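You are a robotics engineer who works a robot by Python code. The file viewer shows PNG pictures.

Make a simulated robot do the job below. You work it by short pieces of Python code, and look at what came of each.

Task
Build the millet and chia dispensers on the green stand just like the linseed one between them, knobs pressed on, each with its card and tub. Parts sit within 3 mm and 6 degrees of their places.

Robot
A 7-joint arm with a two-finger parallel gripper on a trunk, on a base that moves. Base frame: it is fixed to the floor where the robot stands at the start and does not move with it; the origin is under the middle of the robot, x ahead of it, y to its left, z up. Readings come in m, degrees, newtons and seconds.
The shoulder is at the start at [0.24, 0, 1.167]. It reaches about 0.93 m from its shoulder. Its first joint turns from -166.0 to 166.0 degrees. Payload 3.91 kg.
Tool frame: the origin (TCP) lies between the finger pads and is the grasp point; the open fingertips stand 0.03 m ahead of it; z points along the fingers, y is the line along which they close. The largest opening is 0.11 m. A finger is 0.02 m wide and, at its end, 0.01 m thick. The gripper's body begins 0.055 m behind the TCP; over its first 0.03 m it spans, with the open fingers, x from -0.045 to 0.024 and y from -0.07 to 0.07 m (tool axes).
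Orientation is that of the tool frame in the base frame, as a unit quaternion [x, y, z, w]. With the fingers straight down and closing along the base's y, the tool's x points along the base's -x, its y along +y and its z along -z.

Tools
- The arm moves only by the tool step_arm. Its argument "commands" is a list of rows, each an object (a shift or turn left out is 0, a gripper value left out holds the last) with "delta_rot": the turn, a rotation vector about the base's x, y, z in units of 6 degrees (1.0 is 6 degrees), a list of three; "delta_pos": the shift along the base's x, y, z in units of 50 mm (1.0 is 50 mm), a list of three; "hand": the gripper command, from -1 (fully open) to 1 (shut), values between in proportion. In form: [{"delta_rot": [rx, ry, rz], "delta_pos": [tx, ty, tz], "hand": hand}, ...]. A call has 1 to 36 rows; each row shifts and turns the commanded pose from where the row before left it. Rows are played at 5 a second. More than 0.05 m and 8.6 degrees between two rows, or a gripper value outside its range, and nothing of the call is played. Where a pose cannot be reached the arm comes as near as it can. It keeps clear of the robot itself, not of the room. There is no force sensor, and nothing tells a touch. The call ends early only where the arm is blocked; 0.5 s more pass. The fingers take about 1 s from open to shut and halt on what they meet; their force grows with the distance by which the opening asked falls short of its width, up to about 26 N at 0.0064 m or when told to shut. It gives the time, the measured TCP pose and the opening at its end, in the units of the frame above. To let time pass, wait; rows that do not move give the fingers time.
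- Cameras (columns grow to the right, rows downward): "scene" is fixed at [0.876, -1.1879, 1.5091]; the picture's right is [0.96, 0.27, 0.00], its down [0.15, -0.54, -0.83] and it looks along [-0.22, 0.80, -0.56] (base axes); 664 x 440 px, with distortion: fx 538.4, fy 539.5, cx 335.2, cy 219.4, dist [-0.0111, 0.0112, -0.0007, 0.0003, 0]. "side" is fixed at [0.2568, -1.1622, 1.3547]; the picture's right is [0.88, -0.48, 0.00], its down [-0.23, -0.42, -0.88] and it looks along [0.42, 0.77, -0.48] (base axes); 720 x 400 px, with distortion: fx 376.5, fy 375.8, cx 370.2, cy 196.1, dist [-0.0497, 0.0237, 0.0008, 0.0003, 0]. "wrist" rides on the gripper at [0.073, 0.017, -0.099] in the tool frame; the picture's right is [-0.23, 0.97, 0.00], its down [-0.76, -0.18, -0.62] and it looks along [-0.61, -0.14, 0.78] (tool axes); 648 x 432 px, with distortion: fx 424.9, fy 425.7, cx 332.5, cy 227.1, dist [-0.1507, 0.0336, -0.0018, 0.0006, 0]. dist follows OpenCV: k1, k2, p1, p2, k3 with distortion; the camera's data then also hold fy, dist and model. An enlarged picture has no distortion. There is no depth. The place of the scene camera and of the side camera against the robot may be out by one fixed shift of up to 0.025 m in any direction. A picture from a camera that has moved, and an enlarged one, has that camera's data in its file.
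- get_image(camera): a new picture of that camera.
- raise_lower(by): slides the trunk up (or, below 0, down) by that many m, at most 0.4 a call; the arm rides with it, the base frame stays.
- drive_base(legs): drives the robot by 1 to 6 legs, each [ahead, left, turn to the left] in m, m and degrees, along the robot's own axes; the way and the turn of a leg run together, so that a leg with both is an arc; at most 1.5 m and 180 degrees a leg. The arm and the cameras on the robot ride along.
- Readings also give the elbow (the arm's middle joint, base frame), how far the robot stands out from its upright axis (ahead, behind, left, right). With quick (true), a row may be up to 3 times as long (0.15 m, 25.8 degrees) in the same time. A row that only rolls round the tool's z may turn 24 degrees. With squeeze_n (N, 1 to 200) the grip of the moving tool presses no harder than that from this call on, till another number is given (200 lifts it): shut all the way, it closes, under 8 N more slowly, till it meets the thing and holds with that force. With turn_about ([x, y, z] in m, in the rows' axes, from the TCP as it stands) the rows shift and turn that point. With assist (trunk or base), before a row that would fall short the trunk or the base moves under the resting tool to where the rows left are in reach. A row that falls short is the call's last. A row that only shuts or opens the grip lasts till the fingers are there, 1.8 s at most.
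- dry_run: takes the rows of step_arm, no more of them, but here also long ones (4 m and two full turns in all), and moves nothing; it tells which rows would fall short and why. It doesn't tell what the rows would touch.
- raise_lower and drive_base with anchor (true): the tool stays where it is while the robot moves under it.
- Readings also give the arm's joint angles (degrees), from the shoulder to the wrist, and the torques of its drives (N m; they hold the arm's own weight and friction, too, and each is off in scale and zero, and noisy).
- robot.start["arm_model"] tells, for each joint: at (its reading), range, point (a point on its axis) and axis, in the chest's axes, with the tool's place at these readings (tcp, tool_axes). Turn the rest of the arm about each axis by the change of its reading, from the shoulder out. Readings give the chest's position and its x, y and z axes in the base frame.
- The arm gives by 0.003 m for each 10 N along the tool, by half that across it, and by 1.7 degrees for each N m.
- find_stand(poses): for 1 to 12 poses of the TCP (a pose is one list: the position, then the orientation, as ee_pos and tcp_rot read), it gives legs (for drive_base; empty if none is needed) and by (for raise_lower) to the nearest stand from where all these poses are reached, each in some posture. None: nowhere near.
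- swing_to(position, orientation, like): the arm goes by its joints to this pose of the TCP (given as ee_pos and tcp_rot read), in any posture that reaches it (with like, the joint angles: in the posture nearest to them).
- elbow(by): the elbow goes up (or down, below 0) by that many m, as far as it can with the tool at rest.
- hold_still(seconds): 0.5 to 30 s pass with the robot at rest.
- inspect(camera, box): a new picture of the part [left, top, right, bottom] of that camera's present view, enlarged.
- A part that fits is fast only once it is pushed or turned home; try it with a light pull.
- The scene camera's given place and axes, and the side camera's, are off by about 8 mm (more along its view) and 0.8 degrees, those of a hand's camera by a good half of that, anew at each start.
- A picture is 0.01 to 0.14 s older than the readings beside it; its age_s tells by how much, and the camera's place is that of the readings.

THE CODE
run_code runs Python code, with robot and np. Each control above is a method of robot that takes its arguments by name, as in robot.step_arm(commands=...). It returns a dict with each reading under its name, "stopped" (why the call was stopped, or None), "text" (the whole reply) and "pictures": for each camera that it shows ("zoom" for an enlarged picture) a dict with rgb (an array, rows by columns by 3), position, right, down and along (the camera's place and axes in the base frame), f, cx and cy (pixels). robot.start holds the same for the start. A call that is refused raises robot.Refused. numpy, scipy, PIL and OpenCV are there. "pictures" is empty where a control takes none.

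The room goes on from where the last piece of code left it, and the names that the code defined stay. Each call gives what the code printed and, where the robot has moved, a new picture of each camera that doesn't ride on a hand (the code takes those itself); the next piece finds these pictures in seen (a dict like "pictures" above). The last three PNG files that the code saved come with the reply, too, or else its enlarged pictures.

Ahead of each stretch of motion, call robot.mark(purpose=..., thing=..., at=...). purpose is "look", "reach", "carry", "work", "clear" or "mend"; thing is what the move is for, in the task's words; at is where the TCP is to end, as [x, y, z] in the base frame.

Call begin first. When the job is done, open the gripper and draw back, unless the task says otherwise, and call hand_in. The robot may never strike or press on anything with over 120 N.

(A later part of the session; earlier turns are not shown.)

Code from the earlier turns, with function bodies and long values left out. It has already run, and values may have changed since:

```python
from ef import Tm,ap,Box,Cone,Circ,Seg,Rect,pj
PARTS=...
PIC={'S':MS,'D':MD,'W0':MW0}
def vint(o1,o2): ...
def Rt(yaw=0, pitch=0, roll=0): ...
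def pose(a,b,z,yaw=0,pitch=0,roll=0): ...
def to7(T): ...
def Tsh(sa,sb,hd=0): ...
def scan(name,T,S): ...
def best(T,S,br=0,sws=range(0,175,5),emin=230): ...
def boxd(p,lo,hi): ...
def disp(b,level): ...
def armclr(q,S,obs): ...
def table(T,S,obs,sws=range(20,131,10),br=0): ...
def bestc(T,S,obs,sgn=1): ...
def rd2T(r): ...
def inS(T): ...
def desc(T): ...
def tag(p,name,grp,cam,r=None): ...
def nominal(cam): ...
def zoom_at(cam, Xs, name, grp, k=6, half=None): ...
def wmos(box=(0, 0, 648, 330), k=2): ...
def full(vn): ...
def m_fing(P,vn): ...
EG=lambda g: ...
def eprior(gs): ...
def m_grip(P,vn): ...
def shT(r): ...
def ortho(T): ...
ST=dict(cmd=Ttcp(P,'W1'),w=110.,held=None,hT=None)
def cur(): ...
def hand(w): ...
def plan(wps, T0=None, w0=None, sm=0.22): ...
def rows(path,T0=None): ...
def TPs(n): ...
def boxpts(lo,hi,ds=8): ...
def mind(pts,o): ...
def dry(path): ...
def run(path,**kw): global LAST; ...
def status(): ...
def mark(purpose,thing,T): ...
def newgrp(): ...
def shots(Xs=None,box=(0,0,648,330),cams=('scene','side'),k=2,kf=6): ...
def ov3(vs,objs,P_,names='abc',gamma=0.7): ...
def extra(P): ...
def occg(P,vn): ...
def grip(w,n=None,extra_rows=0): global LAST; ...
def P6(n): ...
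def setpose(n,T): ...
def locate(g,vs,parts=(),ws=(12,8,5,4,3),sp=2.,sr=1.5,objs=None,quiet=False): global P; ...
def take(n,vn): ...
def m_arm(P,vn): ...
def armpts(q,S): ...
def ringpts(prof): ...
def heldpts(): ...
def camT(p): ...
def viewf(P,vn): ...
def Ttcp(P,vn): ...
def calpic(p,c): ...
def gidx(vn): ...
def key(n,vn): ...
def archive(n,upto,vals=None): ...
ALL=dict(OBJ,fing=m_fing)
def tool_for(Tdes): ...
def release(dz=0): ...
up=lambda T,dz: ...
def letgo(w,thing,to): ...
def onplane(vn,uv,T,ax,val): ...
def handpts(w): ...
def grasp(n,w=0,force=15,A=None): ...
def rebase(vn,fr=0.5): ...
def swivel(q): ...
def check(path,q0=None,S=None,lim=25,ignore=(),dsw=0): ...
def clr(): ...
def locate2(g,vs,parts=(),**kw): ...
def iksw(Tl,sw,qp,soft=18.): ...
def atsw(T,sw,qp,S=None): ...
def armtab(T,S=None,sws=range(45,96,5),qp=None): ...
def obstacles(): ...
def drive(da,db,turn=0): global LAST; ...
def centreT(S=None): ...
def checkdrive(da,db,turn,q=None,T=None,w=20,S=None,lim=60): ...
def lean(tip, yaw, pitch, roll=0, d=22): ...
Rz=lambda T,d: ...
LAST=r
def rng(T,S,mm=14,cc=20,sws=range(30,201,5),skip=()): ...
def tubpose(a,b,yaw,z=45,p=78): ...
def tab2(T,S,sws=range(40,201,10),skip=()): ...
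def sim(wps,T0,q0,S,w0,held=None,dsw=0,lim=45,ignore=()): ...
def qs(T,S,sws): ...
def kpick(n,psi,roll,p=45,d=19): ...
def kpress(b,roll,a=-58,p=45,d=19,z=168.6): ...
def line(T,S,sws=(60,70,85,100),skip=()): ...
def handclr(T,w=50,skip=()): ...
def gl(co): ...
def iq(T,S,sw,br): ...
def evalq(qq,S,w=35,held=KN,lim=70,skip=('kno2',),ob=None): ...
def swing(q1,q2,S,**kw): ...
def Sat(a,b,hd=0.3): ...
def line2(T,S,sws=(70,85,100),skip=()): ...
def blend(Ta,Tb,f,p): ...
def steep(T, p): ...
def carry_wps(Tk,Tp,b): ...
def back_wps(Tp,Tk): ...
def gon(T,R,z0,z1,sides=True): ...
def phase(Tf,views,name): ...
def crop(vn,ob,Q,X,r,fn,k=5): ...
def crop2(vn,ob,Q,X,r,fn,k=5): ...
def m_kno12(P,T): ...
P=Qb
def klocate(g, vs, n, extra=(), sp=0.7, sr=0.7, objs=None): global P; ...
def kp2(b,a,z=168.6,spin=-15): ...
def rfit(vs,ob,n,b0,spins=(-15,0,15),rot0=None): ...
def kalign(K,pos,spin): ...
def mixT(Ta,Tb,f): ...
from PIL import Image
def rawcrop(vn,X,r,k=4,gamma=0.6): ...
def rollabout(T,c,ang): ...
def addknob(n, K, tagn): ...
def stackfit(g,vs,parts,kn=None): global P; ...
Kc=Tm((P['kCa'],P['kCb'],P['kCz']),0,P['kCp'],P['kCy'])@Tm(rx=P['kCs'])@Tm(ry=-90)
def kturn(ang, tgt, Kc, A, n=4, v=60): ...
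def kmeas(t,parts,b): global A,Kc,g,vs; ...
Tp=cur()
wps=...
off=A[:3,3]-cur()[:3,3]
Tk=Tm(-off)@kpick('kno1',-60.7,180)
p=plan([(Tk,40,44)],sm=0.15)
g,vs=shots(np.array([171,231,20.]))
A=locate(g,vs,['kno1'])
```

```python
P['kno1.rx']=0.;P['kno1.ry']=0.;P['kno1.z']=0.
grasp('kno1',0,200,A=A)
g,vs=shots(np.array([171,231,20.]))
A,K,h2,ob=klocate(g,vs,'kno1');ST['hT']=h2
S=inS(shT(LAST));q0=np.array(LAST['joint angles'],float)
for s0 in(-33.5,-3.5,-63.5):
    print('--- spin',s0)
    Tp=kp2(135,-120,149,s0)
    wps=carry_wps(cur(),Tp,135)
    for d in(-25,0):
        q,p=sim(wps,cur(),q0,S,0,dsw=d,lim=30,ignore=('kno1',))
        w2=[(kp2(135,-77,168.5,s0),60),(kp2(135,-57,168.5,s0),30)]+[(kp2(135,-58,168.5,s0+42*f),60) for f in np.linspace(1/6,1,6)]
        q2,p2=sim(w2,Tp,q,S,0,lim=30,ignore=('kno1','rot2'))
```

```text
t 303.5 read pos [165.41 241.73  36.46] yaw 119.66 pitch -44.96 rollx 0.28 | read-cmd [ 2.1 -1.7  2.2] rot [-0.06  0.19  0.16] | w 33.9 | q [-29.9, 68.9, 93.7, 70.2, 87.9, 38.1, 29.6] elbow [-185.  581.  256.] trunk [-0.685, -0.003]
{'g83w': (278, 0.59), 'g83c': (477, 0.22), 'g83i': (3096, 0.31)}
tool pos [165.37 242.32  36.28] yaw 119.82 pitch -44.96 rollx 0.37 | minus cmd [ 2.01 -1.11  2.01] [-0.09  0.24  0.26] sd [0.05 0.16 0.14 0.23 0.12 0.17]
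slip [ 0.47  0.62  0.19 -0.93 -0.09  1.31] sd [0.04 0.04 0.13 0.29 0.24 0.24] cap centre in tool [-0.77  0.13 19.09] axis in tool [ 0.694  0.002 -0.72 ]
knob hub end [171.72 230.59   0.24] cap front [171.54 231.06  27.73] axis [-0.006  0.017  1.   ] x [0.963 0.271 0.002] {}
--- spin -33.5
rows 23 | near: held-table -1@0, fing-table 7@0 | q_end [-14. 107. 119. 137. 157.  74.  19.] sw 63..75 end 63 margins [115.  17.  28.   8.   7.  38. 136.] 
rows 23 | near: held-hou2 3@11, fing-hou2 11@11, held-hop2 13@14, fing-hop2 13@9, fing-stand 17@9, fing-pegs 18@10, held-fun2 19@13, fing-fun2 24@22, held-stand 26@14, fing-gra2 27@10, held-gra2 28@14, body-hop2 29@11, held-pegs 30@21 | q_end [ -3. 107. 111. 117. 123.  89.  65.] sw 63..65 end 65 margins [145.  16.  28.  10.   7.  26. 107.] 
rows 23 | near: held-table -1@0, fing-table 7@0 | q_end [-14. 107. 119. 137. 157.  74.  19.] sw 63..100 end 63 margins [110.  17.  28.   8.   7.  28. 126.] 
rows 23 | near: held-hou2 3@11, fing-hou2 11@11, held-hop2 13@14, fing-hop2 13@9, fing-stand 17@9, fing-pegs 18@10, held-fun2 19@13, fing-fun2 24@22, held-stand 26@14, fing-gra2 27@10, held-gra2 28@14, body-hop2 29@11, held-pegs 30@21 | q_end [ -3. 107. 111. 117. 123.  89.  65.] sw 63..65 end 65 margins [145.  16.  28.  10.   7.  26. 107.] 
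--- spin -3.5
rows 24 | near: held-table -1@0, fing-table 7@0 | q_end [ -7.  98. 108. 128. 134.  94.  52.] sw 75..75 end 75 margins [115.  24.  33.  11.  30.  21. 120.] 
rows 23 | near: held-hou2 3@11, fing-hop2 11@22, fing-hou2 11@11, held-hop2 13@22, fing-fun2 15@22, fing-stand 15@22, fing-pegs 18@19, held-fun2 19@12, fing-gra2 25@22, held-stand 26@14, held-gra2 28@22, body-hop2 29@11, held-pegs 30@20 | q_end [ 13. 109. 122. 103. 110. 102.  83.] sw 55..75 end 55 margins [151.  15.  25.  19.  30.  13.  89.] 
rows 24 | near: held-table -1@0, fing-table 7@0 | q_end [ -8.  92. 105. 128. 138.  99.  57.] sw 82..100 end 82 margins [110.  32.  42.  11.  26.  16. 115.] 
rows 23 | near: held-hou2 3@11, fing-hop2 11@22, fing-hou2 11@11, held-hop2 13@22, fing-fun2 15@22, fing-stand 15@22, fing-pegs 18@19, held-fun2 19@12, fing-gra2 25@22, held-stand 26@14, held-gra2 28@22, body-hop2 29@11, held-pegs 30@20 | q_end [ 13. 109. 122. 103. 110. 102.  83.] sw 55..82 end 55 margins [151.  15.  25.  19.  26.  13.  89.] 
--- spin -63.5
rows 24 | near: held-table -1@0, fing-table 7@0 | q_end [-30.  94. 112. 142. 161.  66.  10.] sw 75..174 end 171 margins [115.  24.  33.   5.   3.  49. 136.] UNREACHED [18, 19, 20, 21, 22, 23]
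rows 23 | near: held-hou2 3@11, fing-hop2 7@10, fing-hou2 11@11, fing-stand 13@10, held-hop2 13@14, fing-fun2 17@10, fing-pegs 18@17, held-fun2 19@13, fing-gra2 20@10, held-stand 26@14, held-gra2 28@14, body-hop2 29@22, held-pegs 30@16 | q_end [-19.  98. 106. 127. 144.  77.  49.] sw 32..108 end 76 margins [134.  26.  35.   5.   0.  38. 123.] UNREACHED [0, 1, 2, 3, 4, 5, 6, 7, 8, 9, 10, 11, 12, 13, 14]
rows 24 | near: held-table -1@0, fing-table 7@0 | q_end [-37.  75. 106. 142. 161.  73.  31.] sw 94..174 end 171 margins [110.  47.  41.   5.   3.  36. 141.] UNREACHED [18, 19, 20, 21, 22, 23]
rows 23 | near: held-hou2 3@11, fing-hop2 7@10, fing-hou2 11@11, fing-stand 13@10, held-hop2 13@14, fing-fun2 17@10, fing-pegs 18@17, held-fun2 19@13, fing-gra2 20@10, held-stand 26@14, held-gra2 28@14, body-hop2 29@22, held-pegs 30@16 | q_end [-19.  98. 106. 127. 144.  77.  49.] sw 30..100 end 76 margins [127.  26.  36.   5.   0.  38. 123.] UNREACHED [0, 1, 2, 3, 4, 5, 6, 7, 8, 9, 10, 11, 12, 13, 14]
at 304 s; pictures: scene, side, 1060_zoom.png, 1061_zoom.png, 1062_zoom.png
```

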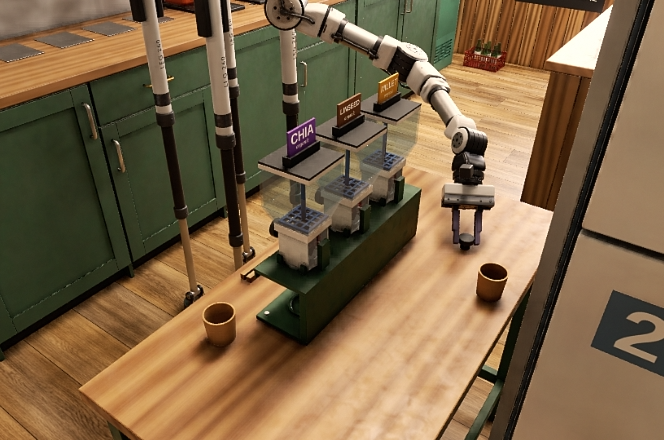

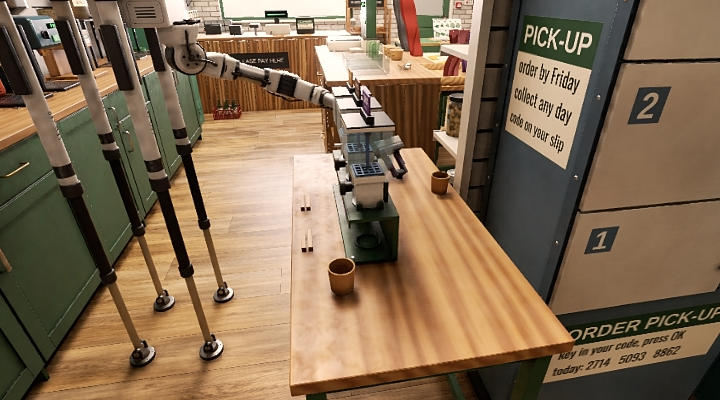

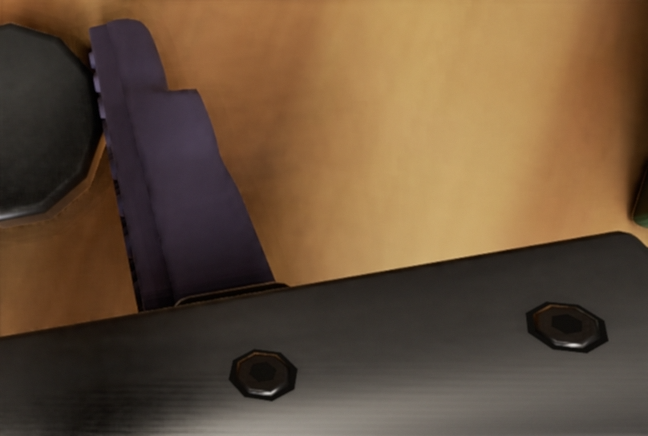

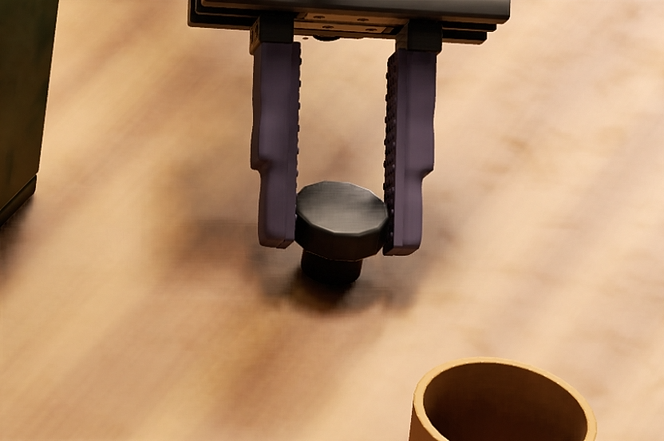

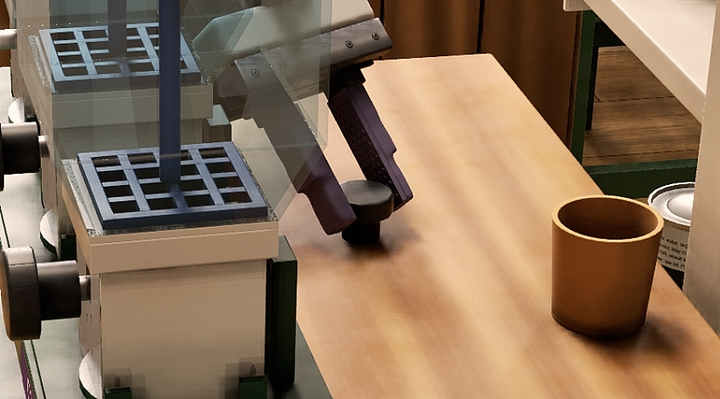

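```python
Tp=kp2(135,-115,151,-3.5)
wps=carry_wps(cur(),Tp,135)
p=plan(wps);check(p,lim=40,ignore=('kno1',));assert dry(p)
mark('carry','millet knob',kp2(135,-77,168.5,-3.5))
run(p);clr()
del ALL['kno1']
g,vs=shots(np.array([-55,135,165.]))
A,K,h2,ob=klocate(g,vs,'kno1',extra=['hou2.a','hou2.b']);ST['hT']=h2
Q,o=rfit(vs,ob,'rot2',135.,spins=(11.4,),rot0=-0.2)
crop2(vs[0],o,Q,[-50,135,168.6],200,'a.png',k=2)
crop2(vs[2],o,Q,[-60,135,165.6],100,'b.png',k=4)
```

```text
rows 24 | near: held-table -1@0, fing-table 7@0 | q_end [ -9.  91. 104. 128. 138.  99.  58.] sw 83..100 end 83 margins [110.  32.  43.  11.  26.  16. 114.] 
dry: every row is in reach
t 308.6 read pos [-125.67  135.82  166.26] yaw 3.35 pitch 44.82 rollx -4.89 | read-cmd [2.3 0.  2.3] rot [ 0.03  0.08 -0.11] | w 33.9 | q [-3.6, 107.6, 113.4, 127.3, 128.8, 86.0, 47.1] elbow [-146.  437.  486.] trunk [-0.685, -0.003]
sw 63.4 arm clearance 118 (hop2)
{'g84w': (2105, 0.58), 'g84c': (3036, 0.34), 'g84i': (3310, 0.29)}
tool pos [-126.65  135.75  166.52] yaw 3.44 pitch 44.81 rollx -4.82 | minus cmd [ 1.29 -0.04  2.6 ] [0.08 0.08 0.04] sd [0.06 0.04 0.05 0.01 0.02 0.02]
slip [ 0.18 -0.14 -0.34  0.95  0.58 -1.84] sd [0.04 0.03 0.09 0.26 0.29 0.32] cap centre in tool [-0.88 -0.01 19.45] axis in tool [ 0.707 -0.004 -0.707]
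knob hub end [-90.29 135.06 153.35] cap front [-117.79  134.94  153.4 ] axis [-1.    -0.004  0.002] x [ 0.004 -0.977 -0.212] {'hou2.a': np.float64(0.14), 'hou2.b': np.float64(135.09)}
{'g84w': (2317, 0.55), 'g84c': (3267, 0.34), 'g84i': (3591, 0.3)}
[ -0.42 134.96 168.52  11.84  -0.13  -0.12] end [-51.27 135.07 168.41] sd [0.09 0.04 0.04 0.12]
at 309 s; pictures: scene, side, a.png, b.png
```

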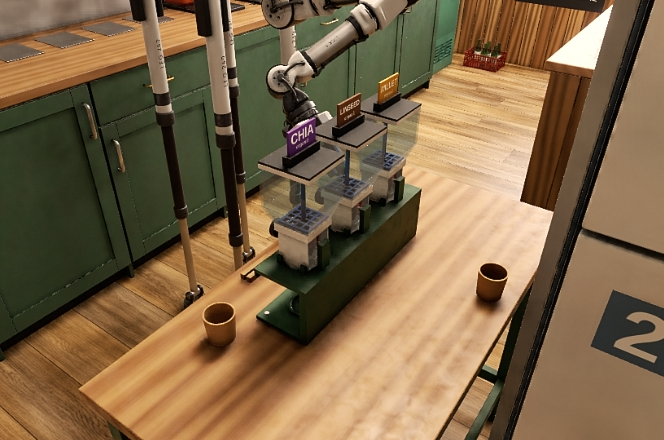

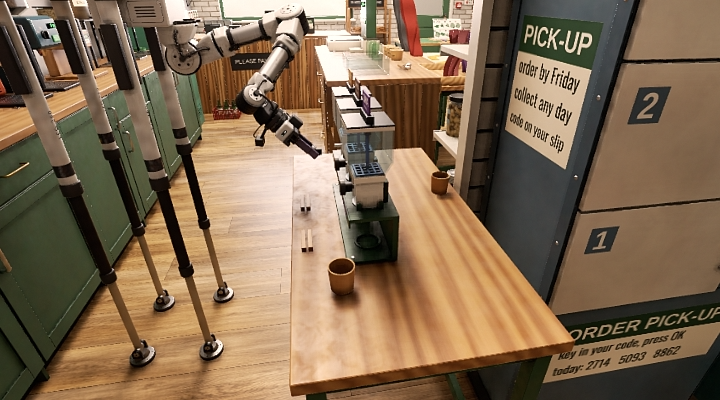

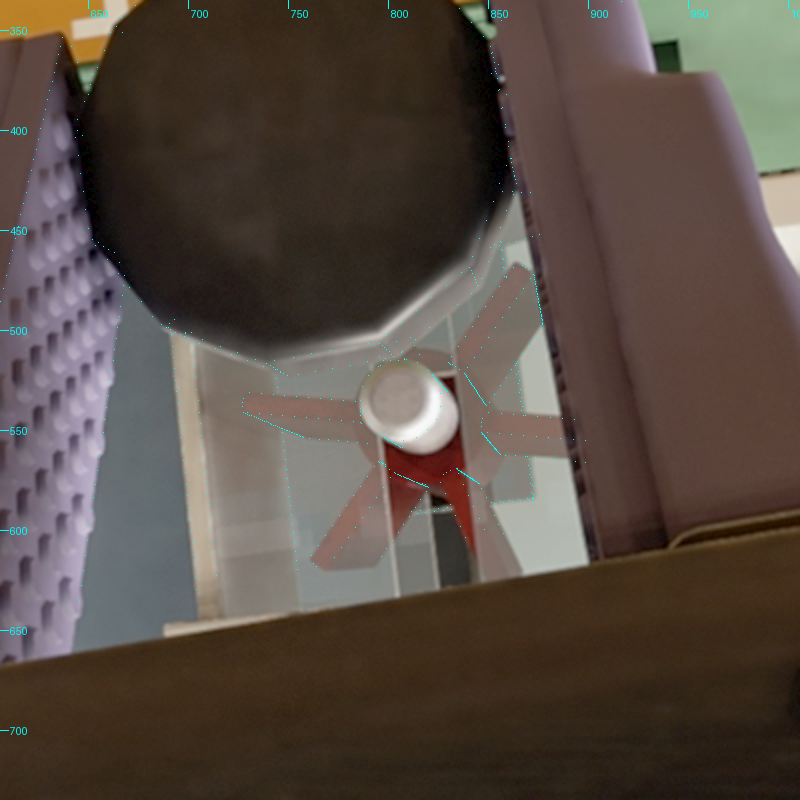

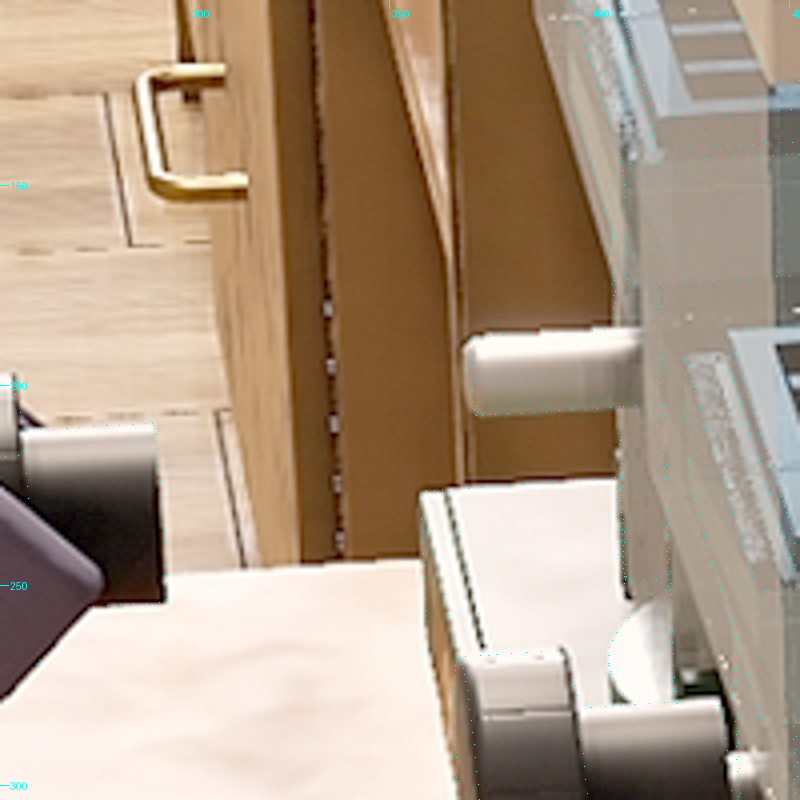

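```python
def kgo(A,K,pos,spin,bias=(0,0,0)):
    Kd=kalign(K,pos,spin);Ad=Kd@np.linalg.inv(K)@A
    T=np.eye(4);T[:3,:3]=Ad[:3,:3]@A[:3,:3].T@cur()[:3,:3];T[:3,3]=Ad[:3,3]-(A[:3,3]-cur()[:3,3])+bias;return T
T1=kgo(A,K,(-55.2,135.05,168.4),11.6,(0,0,0.3))
p=plan([(Tm((-10,0,-0.5))@T1,60),(T1,25)],sm=0.15);check(p,lim=12)
mark('carry','millet knob',T1)
run(p)
g,vs=shots(np.array([-55,135,165.]))
A,K,h2,ob=klocate(g,vs,'kno1');ST['hT']=h2
Q,o=rfit(vs,ob,'rot2',135.,spins=(11.4,),rot0=-0.3)
crop2(vs[2],o,Q,[-55,135,168.6],60,'b.png',k=6)
```

```text
rows 8 | near: held-rot2 5@7 | q_end [ -7. 107. 111. 124. 130.  83.  52.] sw 63..64 end 64 margins [157.  16.  33.  20.  34.  29. 120.] 
t 310.3 read pos [-91.77 135.66 179.36] yaw 3.58 pitch 45.01 rollx -5.47 | read-cmd [ 1.1 -0.4  0.2] rot [ 0.31 -0.04 -0.04] | w 33.9 | q [-6.6, 109.2, 112.3, 124.1, 128.4, 81.6, 51.9] elbow [-147.  454.  495.] trunk [-0.685, -0.003]
{'g85w': (2060, 0.53), 'g85c': (3130, 0.35), 'g85i': (3307, 0.27)}
tool pos [-91.58 135.74 180.62] yaw 3.50 pitch 45.02 rollx -5.46 | minus cmd [ 1.28 -0.35  1.43] [ 0.31 -0.04 -0.11] sd [0.05 0.03 0.04 0.01 0.02 0.02]
slip [ 0.01  0.03  0.02  0.46 -0.45  0.8 ] sd [0.04 0.03 0.08 0.25 0.29 0.26] cap centre in tool [-0.88 -0.04 19.42] axis in tool [ 0.711  0.006 -0.703]
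knob hub end [-55.2  134.47 167.77] cap front [-82.7  134.8  167.54] axis [-1.     0.012 -0.009] x [-0.01  -0.981 -0.191] {}
{'g85w': (2272, 0.5), 'g85c': (3383, 0.35), 'g85i': (3579, 0.27)}
[ -0.14 134.72 168.34  11.04  -0.02   0.06] end [-50.99 134.67 168.32] sd [0.08 0.04 0.04 0.12]
at 310 s; pictures: scene, side, b.png
```

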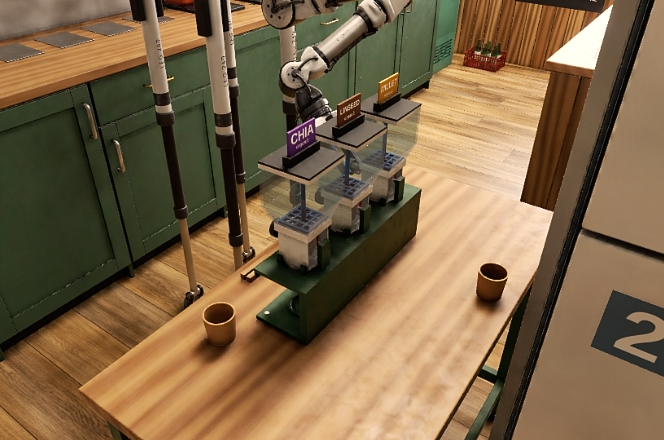

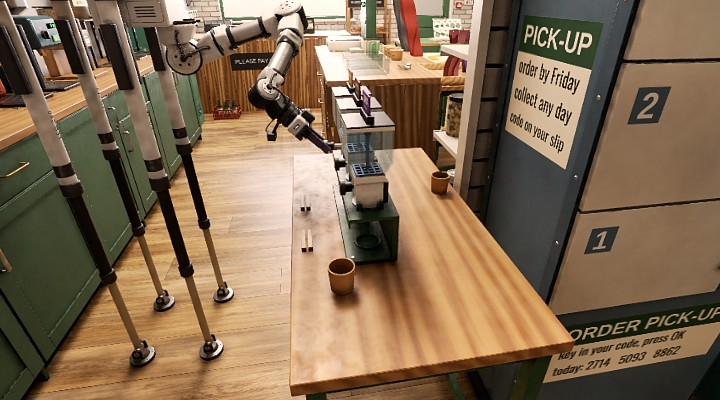

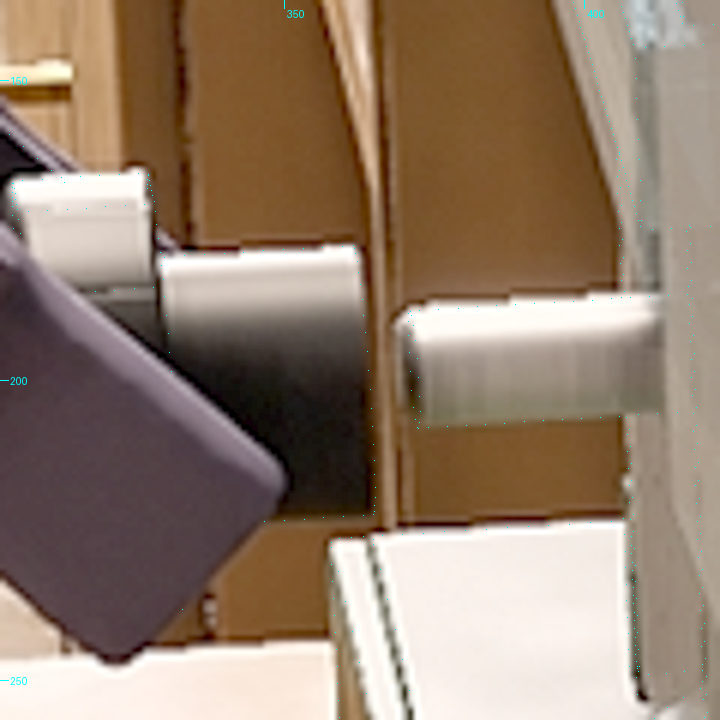

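```python
T0_=cur()
p=plan([(Tm((2.0,0.35,0.65))@T0_,8),(Tm((12.3,0.35,0.65))@T0_,10)],sm=0.1)
mark('work','millet knob',Tm((22,0,0))@T0_)
run(p)
g,vs=shots(np.array([-45,135,165.]))
A,K,h2,ob=klocate(g,vs,'kno1');ST['hT']=h2
Q,o=rfit(vs,ob,'rot2',135.,spins=(11.4,),rot0=-0.3)
crop2(vs[2],o,Q,[-45,135,168.6],60,'b.png',k=6)
Image.fromarray(np.hstack([rawcrop(v,[33,135.,168.5],45,5) for v in('g85c',vs[1])])).save('a.png')
```

```text
t 312.3 read pos [-78.86 135.35 181.56] yaw 3.58 pitch 45.01 rollx -5.47 | read-cmd [ 1.7 -1.1  1.7] rot [ 0.31 -0.04 -0.04] | w 33.9 | q [-7.2, 109.4, 112.3, 122.7, 128.3, 80.2, 53.5] elbow [-150.  457.  496.] trunk [-0.685, -0.003]
{'g86w': (1956, 0.52), 'g86c': (2986, 0.34), 'g86i': (3288, 0.28)}
tool pos [-79.53 135.84 182.14] yaw 3.50 pitch 44.95 rollx -5.46 | minus cmd [ 1.03 -0.6   2.3 ] [ 0.31  0.03 -0.11] sd [0.05 0.03 0.04 0.01 0.03 0.02]
slip [-0.01  0.03  0.01  0.26  0.05 -0.02] sd [0.03 0.03 0.08 0.26 0.29 0.25] cap centre in tool [-0.9  -0.03 19.38] axis in tool [ 0.714  0.006 -0.7  ]
knob hub end [-43.18 134.59 169.38] cap front [-70.68 134.91 169.05] axis [-1.     0.012 -0.012] x [-0.009 -0.981 -0.192] {}
{'g86w': (2172, 0.5), 'g86c': (3249, 0.34), 'g86i': (3556, 0.28)}
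[  0.32 134.7  168.34  11.1   -0.06   0.19] end [-50.54 134.53 168.28] sd [0.09 0.04 0.04 0.12]
at 312 s; pictures: scene, side, b.png, a.png
```

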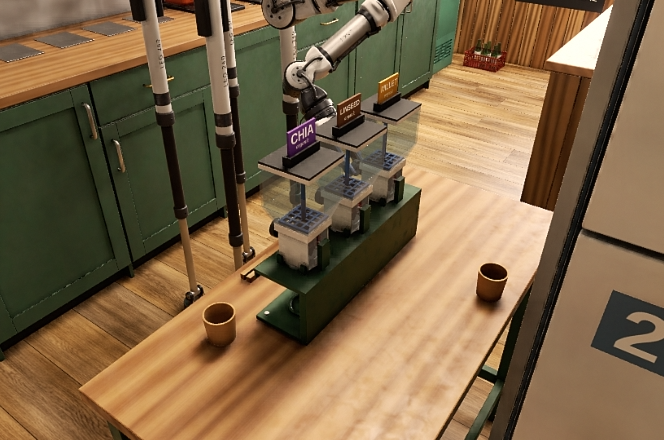

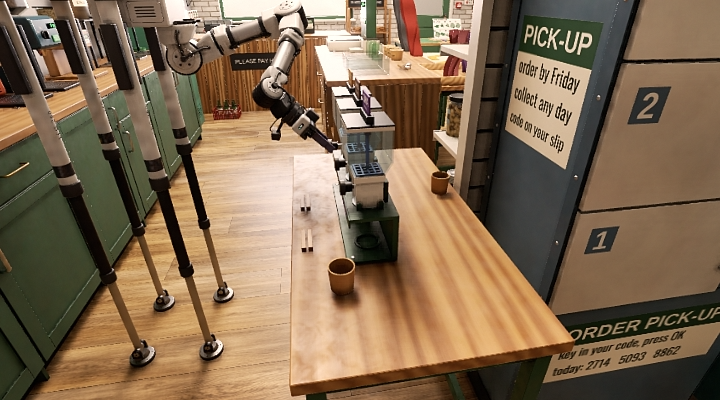

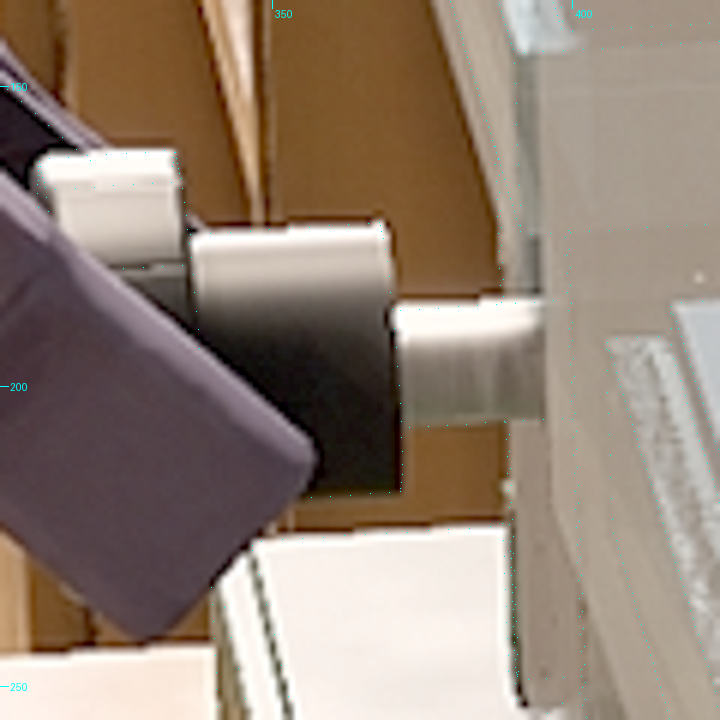

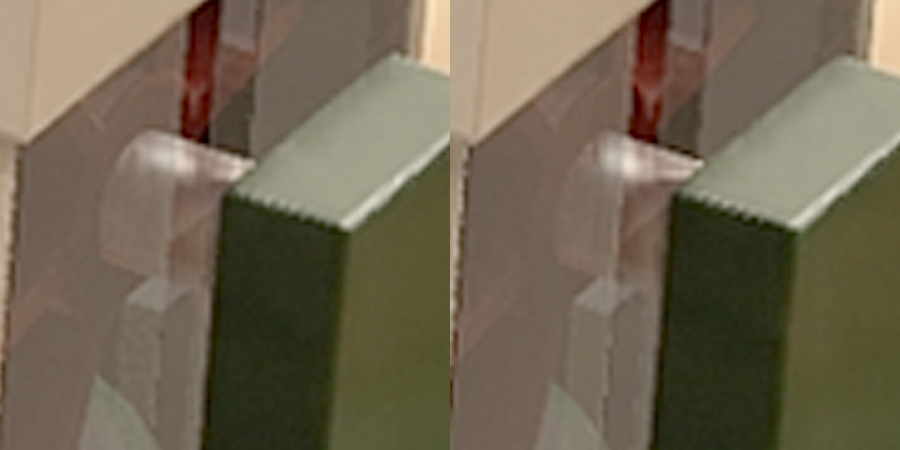

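```python
Tpre=Tm((0,0.15,-0.75))@cur()
p=plan([(Tm((3,0,0))@Tpre,8),(Tm((8.2,0,0))@Tpre,8),(Tm((12.6,-0.1,-1.3))@Tpre,7)],sm=0.1)
mark('work','millet knob',p[-1][0])
run(p)
g,vs=shots(np.array([-45,135,165.]))
A,K,h2,ob=klocate(g,vs,'kno1');ST['hT']=h2
Q,o=rfit(vs,ob,'rot2',135.,spins=(11.4,),rot0=1.0)
crop2(vs[2],o,Q,[-45,135,168.6],60,'b.png',k=6)
Image.fromarray(np.hstack([rawcrop(v,[33,135.,168.5],45,5) for v in('g85c',vs[1])])).save('a.png')
```

```text
t 314.6 read pos [-70.79 137.39 181.46] yaw 3.73 pitch 44.91 rollx -5.55 | read-cmd [-2.8  0.9  3.7] rot [0.24 0.06 0.05] | w 33.9 | q [-7.4, 109.2, 112.6, 121.3, 128.3, 79.2, 54.5] elbow [-149.  456.  496.] trunk [-0.685, -0.003]
{'g87w': (1840, 0.55), 'g87c': (2950, 0.34), 'g87i': (3255, 0.28)}
tool pos [-71.12 135.67 181.36] yaw 3.59 pitch 44.84 rollx -5.47 | minus cmd [-3.16 -0.82  3.58] [ 0.29  0.13 -0.03] sd [0.04 0.03 0.04 0.02 0.03 0.02]
slip [-0.01  0.01  0.03  0.24 -0.03  0.08] sd [0.04 0.04 0.08 0.28 0.32 0.25] cap centre in tool [-0.89 -0.02 19.36] axis in tool [ 0.717  0.008 -0.697]
knob hub end [-34.82 134.44 168.64] cap front [-62.32 134.76 168.25] axis [-1.     0.012 -0.014] x [-0.009 -0.982 -0.19 ] {}
{'g87w': (2045, 0.48), 'g87c': (3217, 0.33), 'g87i': (3516, 0.28)}
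[  1.01 134.41 168.38  11.68   0.04  -0.27] end [-49.85 134.65 168.41] sd [0.09 0.04 0.04 0.12]
at 315 s; pictures: scene, side, b.png, a.png
```

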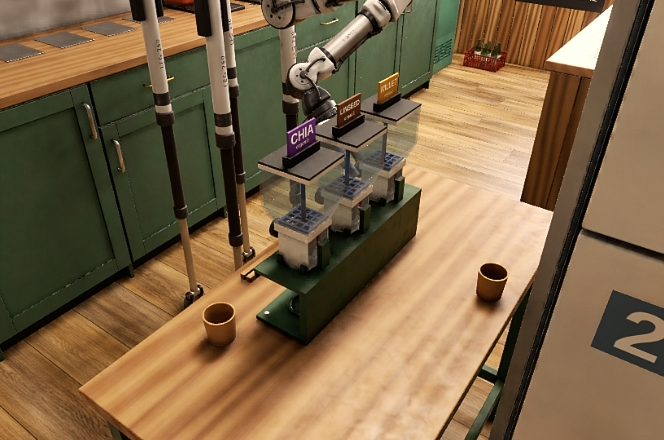

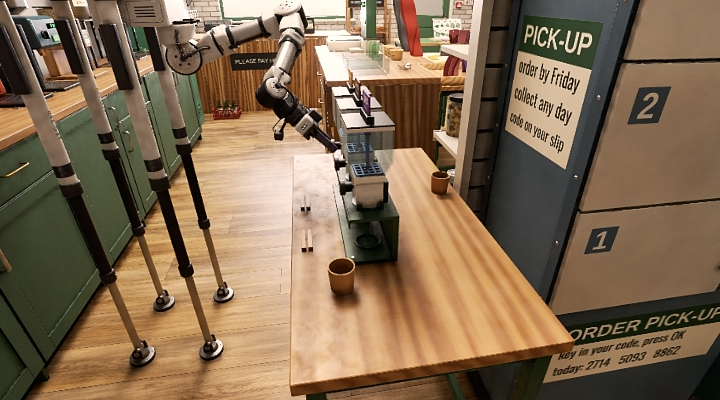

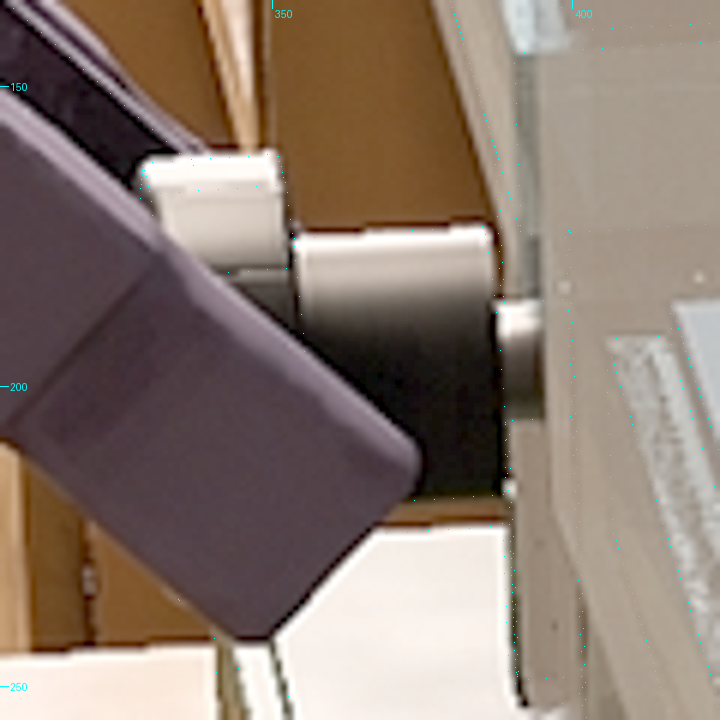

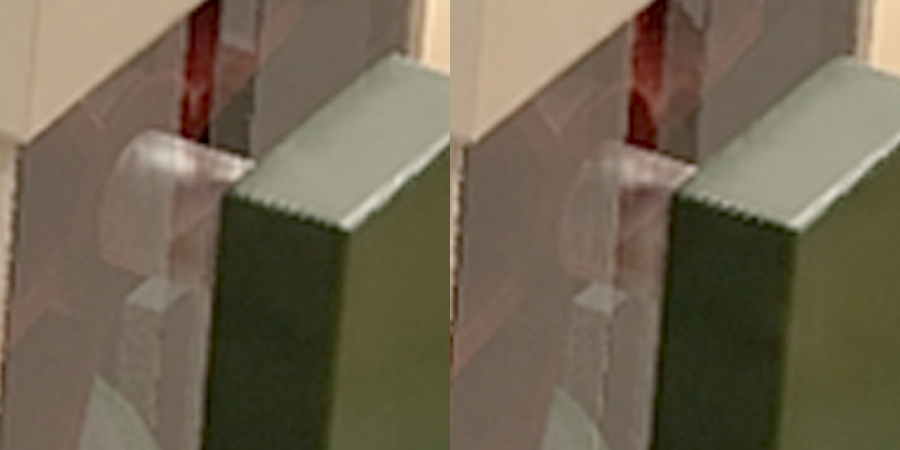

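```python
T3=Tm((5.0,0.1,0))@Tpre
p=plan([(T3,8)],sm=0.15)
mark('work','millet knob',T3)
run(p)
g,vs=shots(np.array([-45,135,165.]))
A,K,h2,ob=klocate(g,vs,'kno1',extra=['hou2.a','hou2.b']);ST['hT']=h2
Q,o=rfit(vs,ob,'rot2',135.,spins=(11.4,),rot0=-1.5)
Image.fromarray(np.hstack([rawcrop(v,[33,135.,168.5],45,4) for v in('g85c','g87c',vs[1])])).save('a.png')
```

```text
t 316.4 read pos [-73.13 137.11 181.96] yaw 4.00 pitch 45.14 rollx -5.87 | read-cmd [2.4 0.4 2.9] rot [ 0.03 -0.19  0.09] | w 33.9 | q [-7.5, 109.2, 112.6, 122.1, 128.9, 79.5, 53.7] elbow [-150.  458.  496.] trunk [-0.685, -0.003]
{'g88w': (1889, 0.55), 'g88c': (2957, 0.34), 'g88i': (3263, 0.28)}
tool pos [-74.14 136.21 181.11] yaw 3.78 pitch 45.08 rollx -5.92 | minus cmd [ 1.42 -0.48  2.02] [-0.01 -0.13 -0.16] sd [0.05 0.04 0.04 0.02 0.03 0.02]
slip [ 0.    0.02  0.05  0.27 -0.06  0.06] sd [0.03 0.03 0.08 0.27 0.31 0.26] cap centre in tool [-0.87 -0.03 19.31] axis in tool [ 0.72   0.01  -0.694]
knob hub end [-37.84 134.78 168.68] cap front [-65.33 135.22 168.04] axis [-1.     0.016 -0.023] x [-0.011 -0.983 -0.184] {'hou2.a': np.float64(-0.2), 'hou2.b': np.float64(135.27)}
{'g88w': (2103, 0.49), 'g88c': (3205, 0.32), 'g88i': (3567, 0.29)}
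[ -2.04 134.66 168.58  11.61  -0.24  -0.46] end [-52.9  135.07 168.37] sd [0.09 0.04 0.04 0.12]
at 316 s; pictures: scene, side, a.png
```

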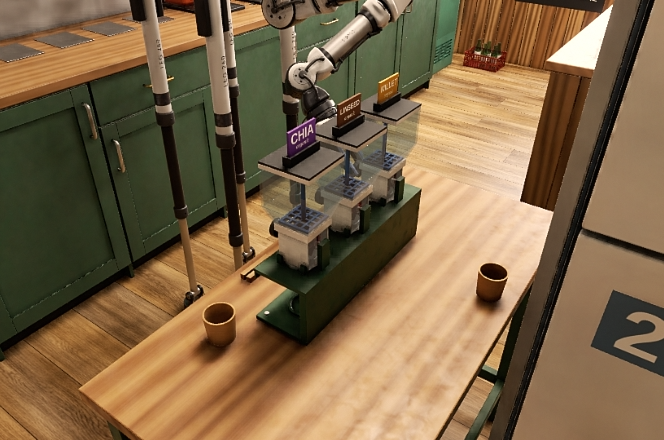

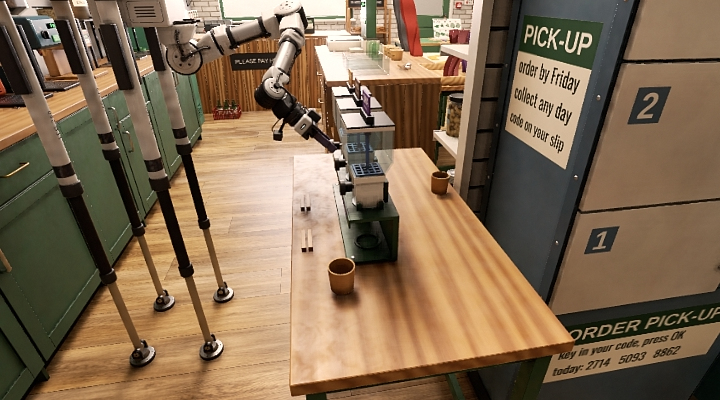

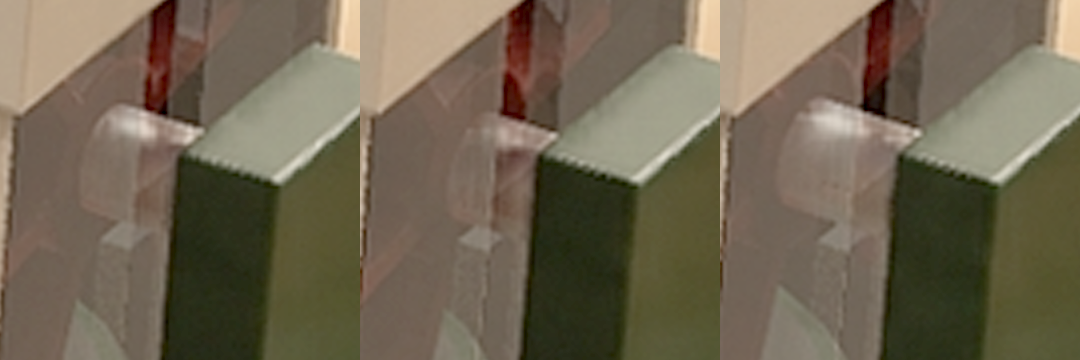

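```python
Kc=Tm((-37.9,134.95,168.5),0,-0.25,-0.45)@Tm(rx=11.3)@Tm(ry=-90)
addknob('kno1',Kc,'kM');P.update(kMp=-0.25,kMy=-0.45)
ST['hT']=np.linalg.inv(A)@Kc
wps=kturn(21,(-36.2,134.9,168.5),Kc,A)
p=plan(wps,sm=0.15);check(p,lim=12,ignore=('kno1','rot2'))
mark('work','millet knob',kturn(43,(-36.2,134.9,168.5),Kc,A)[-1][0])
run(p)
setpose('rot2',Tm((-0.1,134.8,168.5),rx=32.5)@Tm((0,0,-P['rz'])))
kmeas('kM',['hou2','hop2','gra2','lid2','carM'],135)
```

```text
rows 9 | near: held-hou2 6@8 | q_end [  1. 106. 113. 113. 120.  94.  70.] sw 64..64 end 64 margins [156.  16.  34.  25.  35.  21. 102.] 
t 318.4 read pos [-73.1  131.52 180.46] yaw -16.44 pitch 43.08 rollx 23.51 | read-cmd [ 0.8 -0.5  1.8] rot [ 0.1  -0.52  0.21] | w 33.9 | q [2.2, 108.2, 114.6, 113.2, 118.9, 92.5, 69.0] elbow [-149.  403.  489.] trunk [-0.685, -0.003]
{'g89w': (1179, 0.6), 'g89c': (2586, 0.28), 'g89i': (2703, 0.24), 'g89c2': (2101, 0.2), 'g89i2': (2930, 0.15)}
hou2.a=-0.22(0.11), hou2.b=135.05(0.05), hou2.z=128.82(0.10), hou2.rx=0.01(0.09), hou2.ry=0.32(0.16), hou2.t=-0.18(0.07)
hop2.a=0.17(0.04), hop2.b=135.22(0.08), hop2.z=191.71(0.04), hop2.rx=-0.09(0.04), hop2.ry=-0.08(0.03), hop2.t=-0.38(0.07)
gra2.a=0.16(0.05), gra2.b=135.14(0.12), gra2.z=206.77(0.06), gra2.rx=0.01(0.07), gra2.ry=0.02(0.07), gra2.t=89.62(0.12)
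lid2.a=-0.19(0.04), lid2.b=135.83(0.13), lid2.z=313.65(0.04), lid2.rx=0.05(0.05), lid2.ry=0.03(0.06), lid2.t=-0.25(0.07)
carM.a=-0.08(0.18), carM.b=134.93(0.21), carM.z=325.54(0.07), carM.rx=0.03(0.19), carM.ry=-0.16(0.21), carM.t=-0.35(0.09)
kM [-36.87 134.83 168.61  29.77  -0.79  -0.81] [0.08 0.12 0.11 0.29 0.26 0.29]
pos [-73.02 131.36 180.59] yaw -16.37 pitch 42.89 rollx 23.31 [ 0.84 -0.68  1.89]
cap centre in tool [-0.81  0.07 19.1 ]
at 318 s; pictures: scene, side, 1123_zoom.png, 1124_zoom.png, 1125_zoom.png
```

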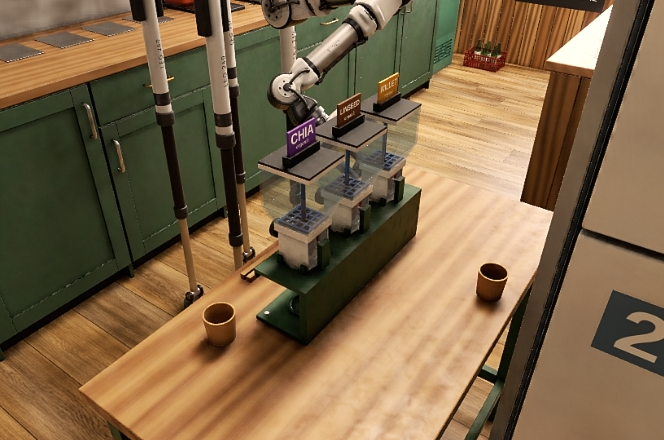

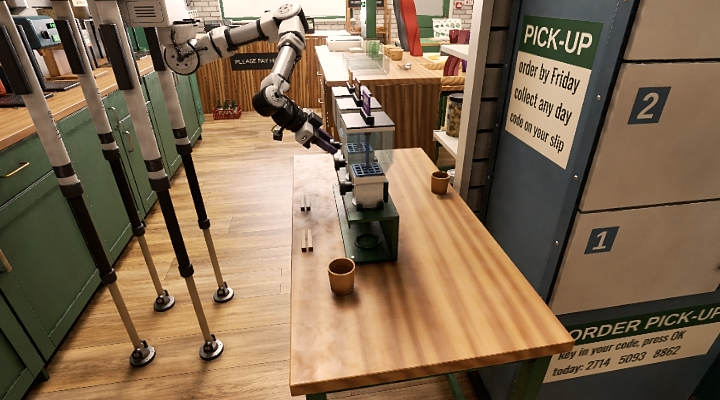

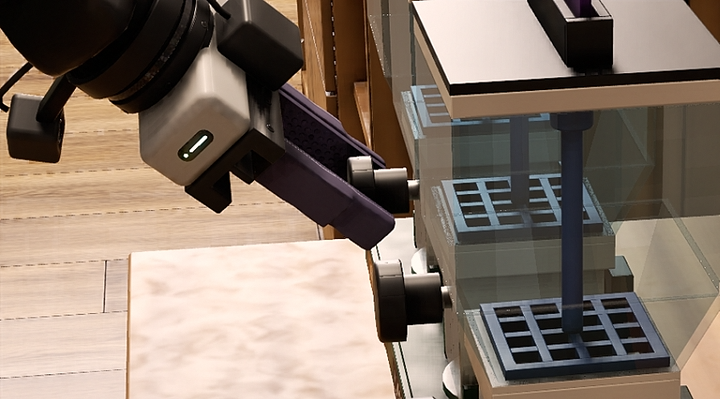

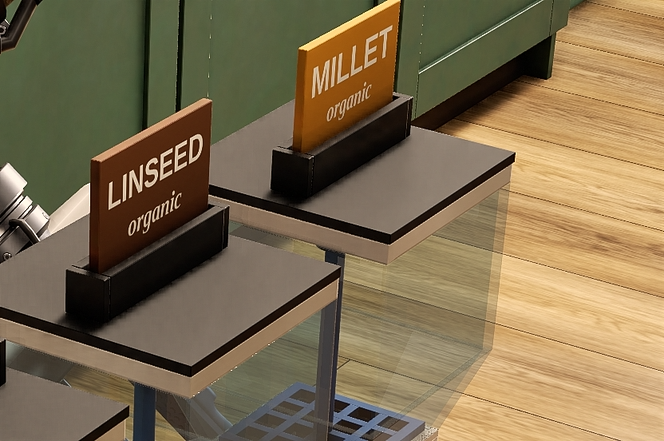

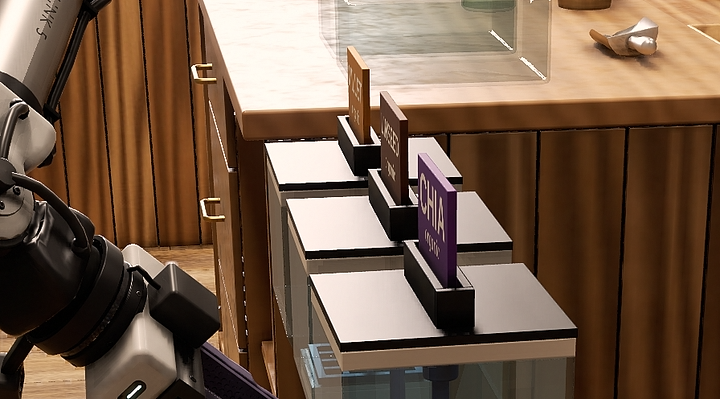

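```python
wps=kturn(22.5,(-36.2,134.9,168.5),Kc,A)
p=plan(wps,sm=0.15);check(p,lim=14,ignore=('kno1','rot2'));assert dry(p)
run(p)
setpose('rot2',Tm((-0.1,134.8,168.5),rx=55)@Tm((0,0,-P['rz'])))
kmeas('kM',['hou2','hop2','gra2','lid2','carM'],135)
Q,o=rfit(vs,dict(ALL),'rot2',135.,spins=(51,57),rot0=-0.2)
```

```text
rows 9 | near: held-hou2 6@8, fing-stand 13@8, fing-hop2 13@8, fing-hou2 14@8 | q_end [ 14. 109. 123. 103. 110. 102.  83.] sw 54..62 end 54 margins [150.  15.  24.  34.  45.  13.  89.] 
dry: every row is in reach
t 320.2 read pos [-72.2  127.07 178.76] yaw -32.19 pitch 33.27 rollx 49.18 | read-cmd [ 1.  -0.7  2.4] rot [-0.08 -0.18  0.41] | w 33.9 | q [13.2, 107.7, 121.3, 102.8, 111.3, 103.2, 83.2] elbow [-161.  335.  479.] trunk [-0.685, -0.003]
{'g90w': (1063, 0.45), 'g90c': (2613, 0.31), 'g90i': (2747, 0.26), 'g90c2': (2085, 0.2), 'g90i2': (2908, 0.15)}
hou2.a=-0.24(0.10), hou2.b=134.81(0.06), hou2.z=128.99(0.11), hou2.rx=-0.09(0.09), hou2.ry=0.34(0.15), hou2.t=0.02(0.07)
hop2.a=0.17(0.04), hop2.b=134.97(0.08), hop2.z=191.84(0.03), hop2.rx=-0.07(0.03), hop2.ry=-0.03(0.03), hop2.t=-0.32(0.07)
gra2.a=0.17(0.05), gra2.b=135.16(0.10), gra2.z=206.76(0.05), gra2.rx=-0.01(0.07), gra2.ry=0.01(0.07), gra2.t=89.60(0.12)
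lid2.a=-0.19(0.04), lid2.b=135.83(0.13), lid2.z=313.65(0.04), lid2.rx=0.06(0.05), lid2.ry=0.04(0.06), lid2.t=-0.26(0.07)
carM.a=-0.06(0.18), carM.b=134.92(0.21), carM.z=325.54(0.07), carM.rx=0.01(0.19), carM.ry=-0.17(0.21), carM.t=-0.36(0.09)
kM [-35.93 134.31 168.89  52.31  -0.43  -1.27] [0.07 0.11 0.1  0.23 0.26 0.26]
pos [-71.64 126.57 178.64] yaw -32.07 pitch 33.05 rollx 49.08 [ 1.56 -1.21  2.29]
cap centre in tool [-0.67  0.06 18.8 ]
{'g90w': (1371, 0.47), 'g90c': (3321, 0.31), 'g90i': (3572, 0.27)}
[ -0.06 134.65 168.04  53.35  -0.21  -0.06] end [-50.92 134.7  167.85] sd [0.09 0.03 0.05 0.11]
{'g90w': (1380, 0.47), 'g90c': (3298, 0.31), 'g90i': (3578, 0.27)}
[ -0.37 134.92 169.09  55.92  -0.02  -0.07] end [-51.23 134.99 169.07] sd [0.1  0.03 0.05 0.13]
at 320 s; pictures: scene, side, 1136_zoom.png, 1137_zoom.png, 1138_zoom.png
```

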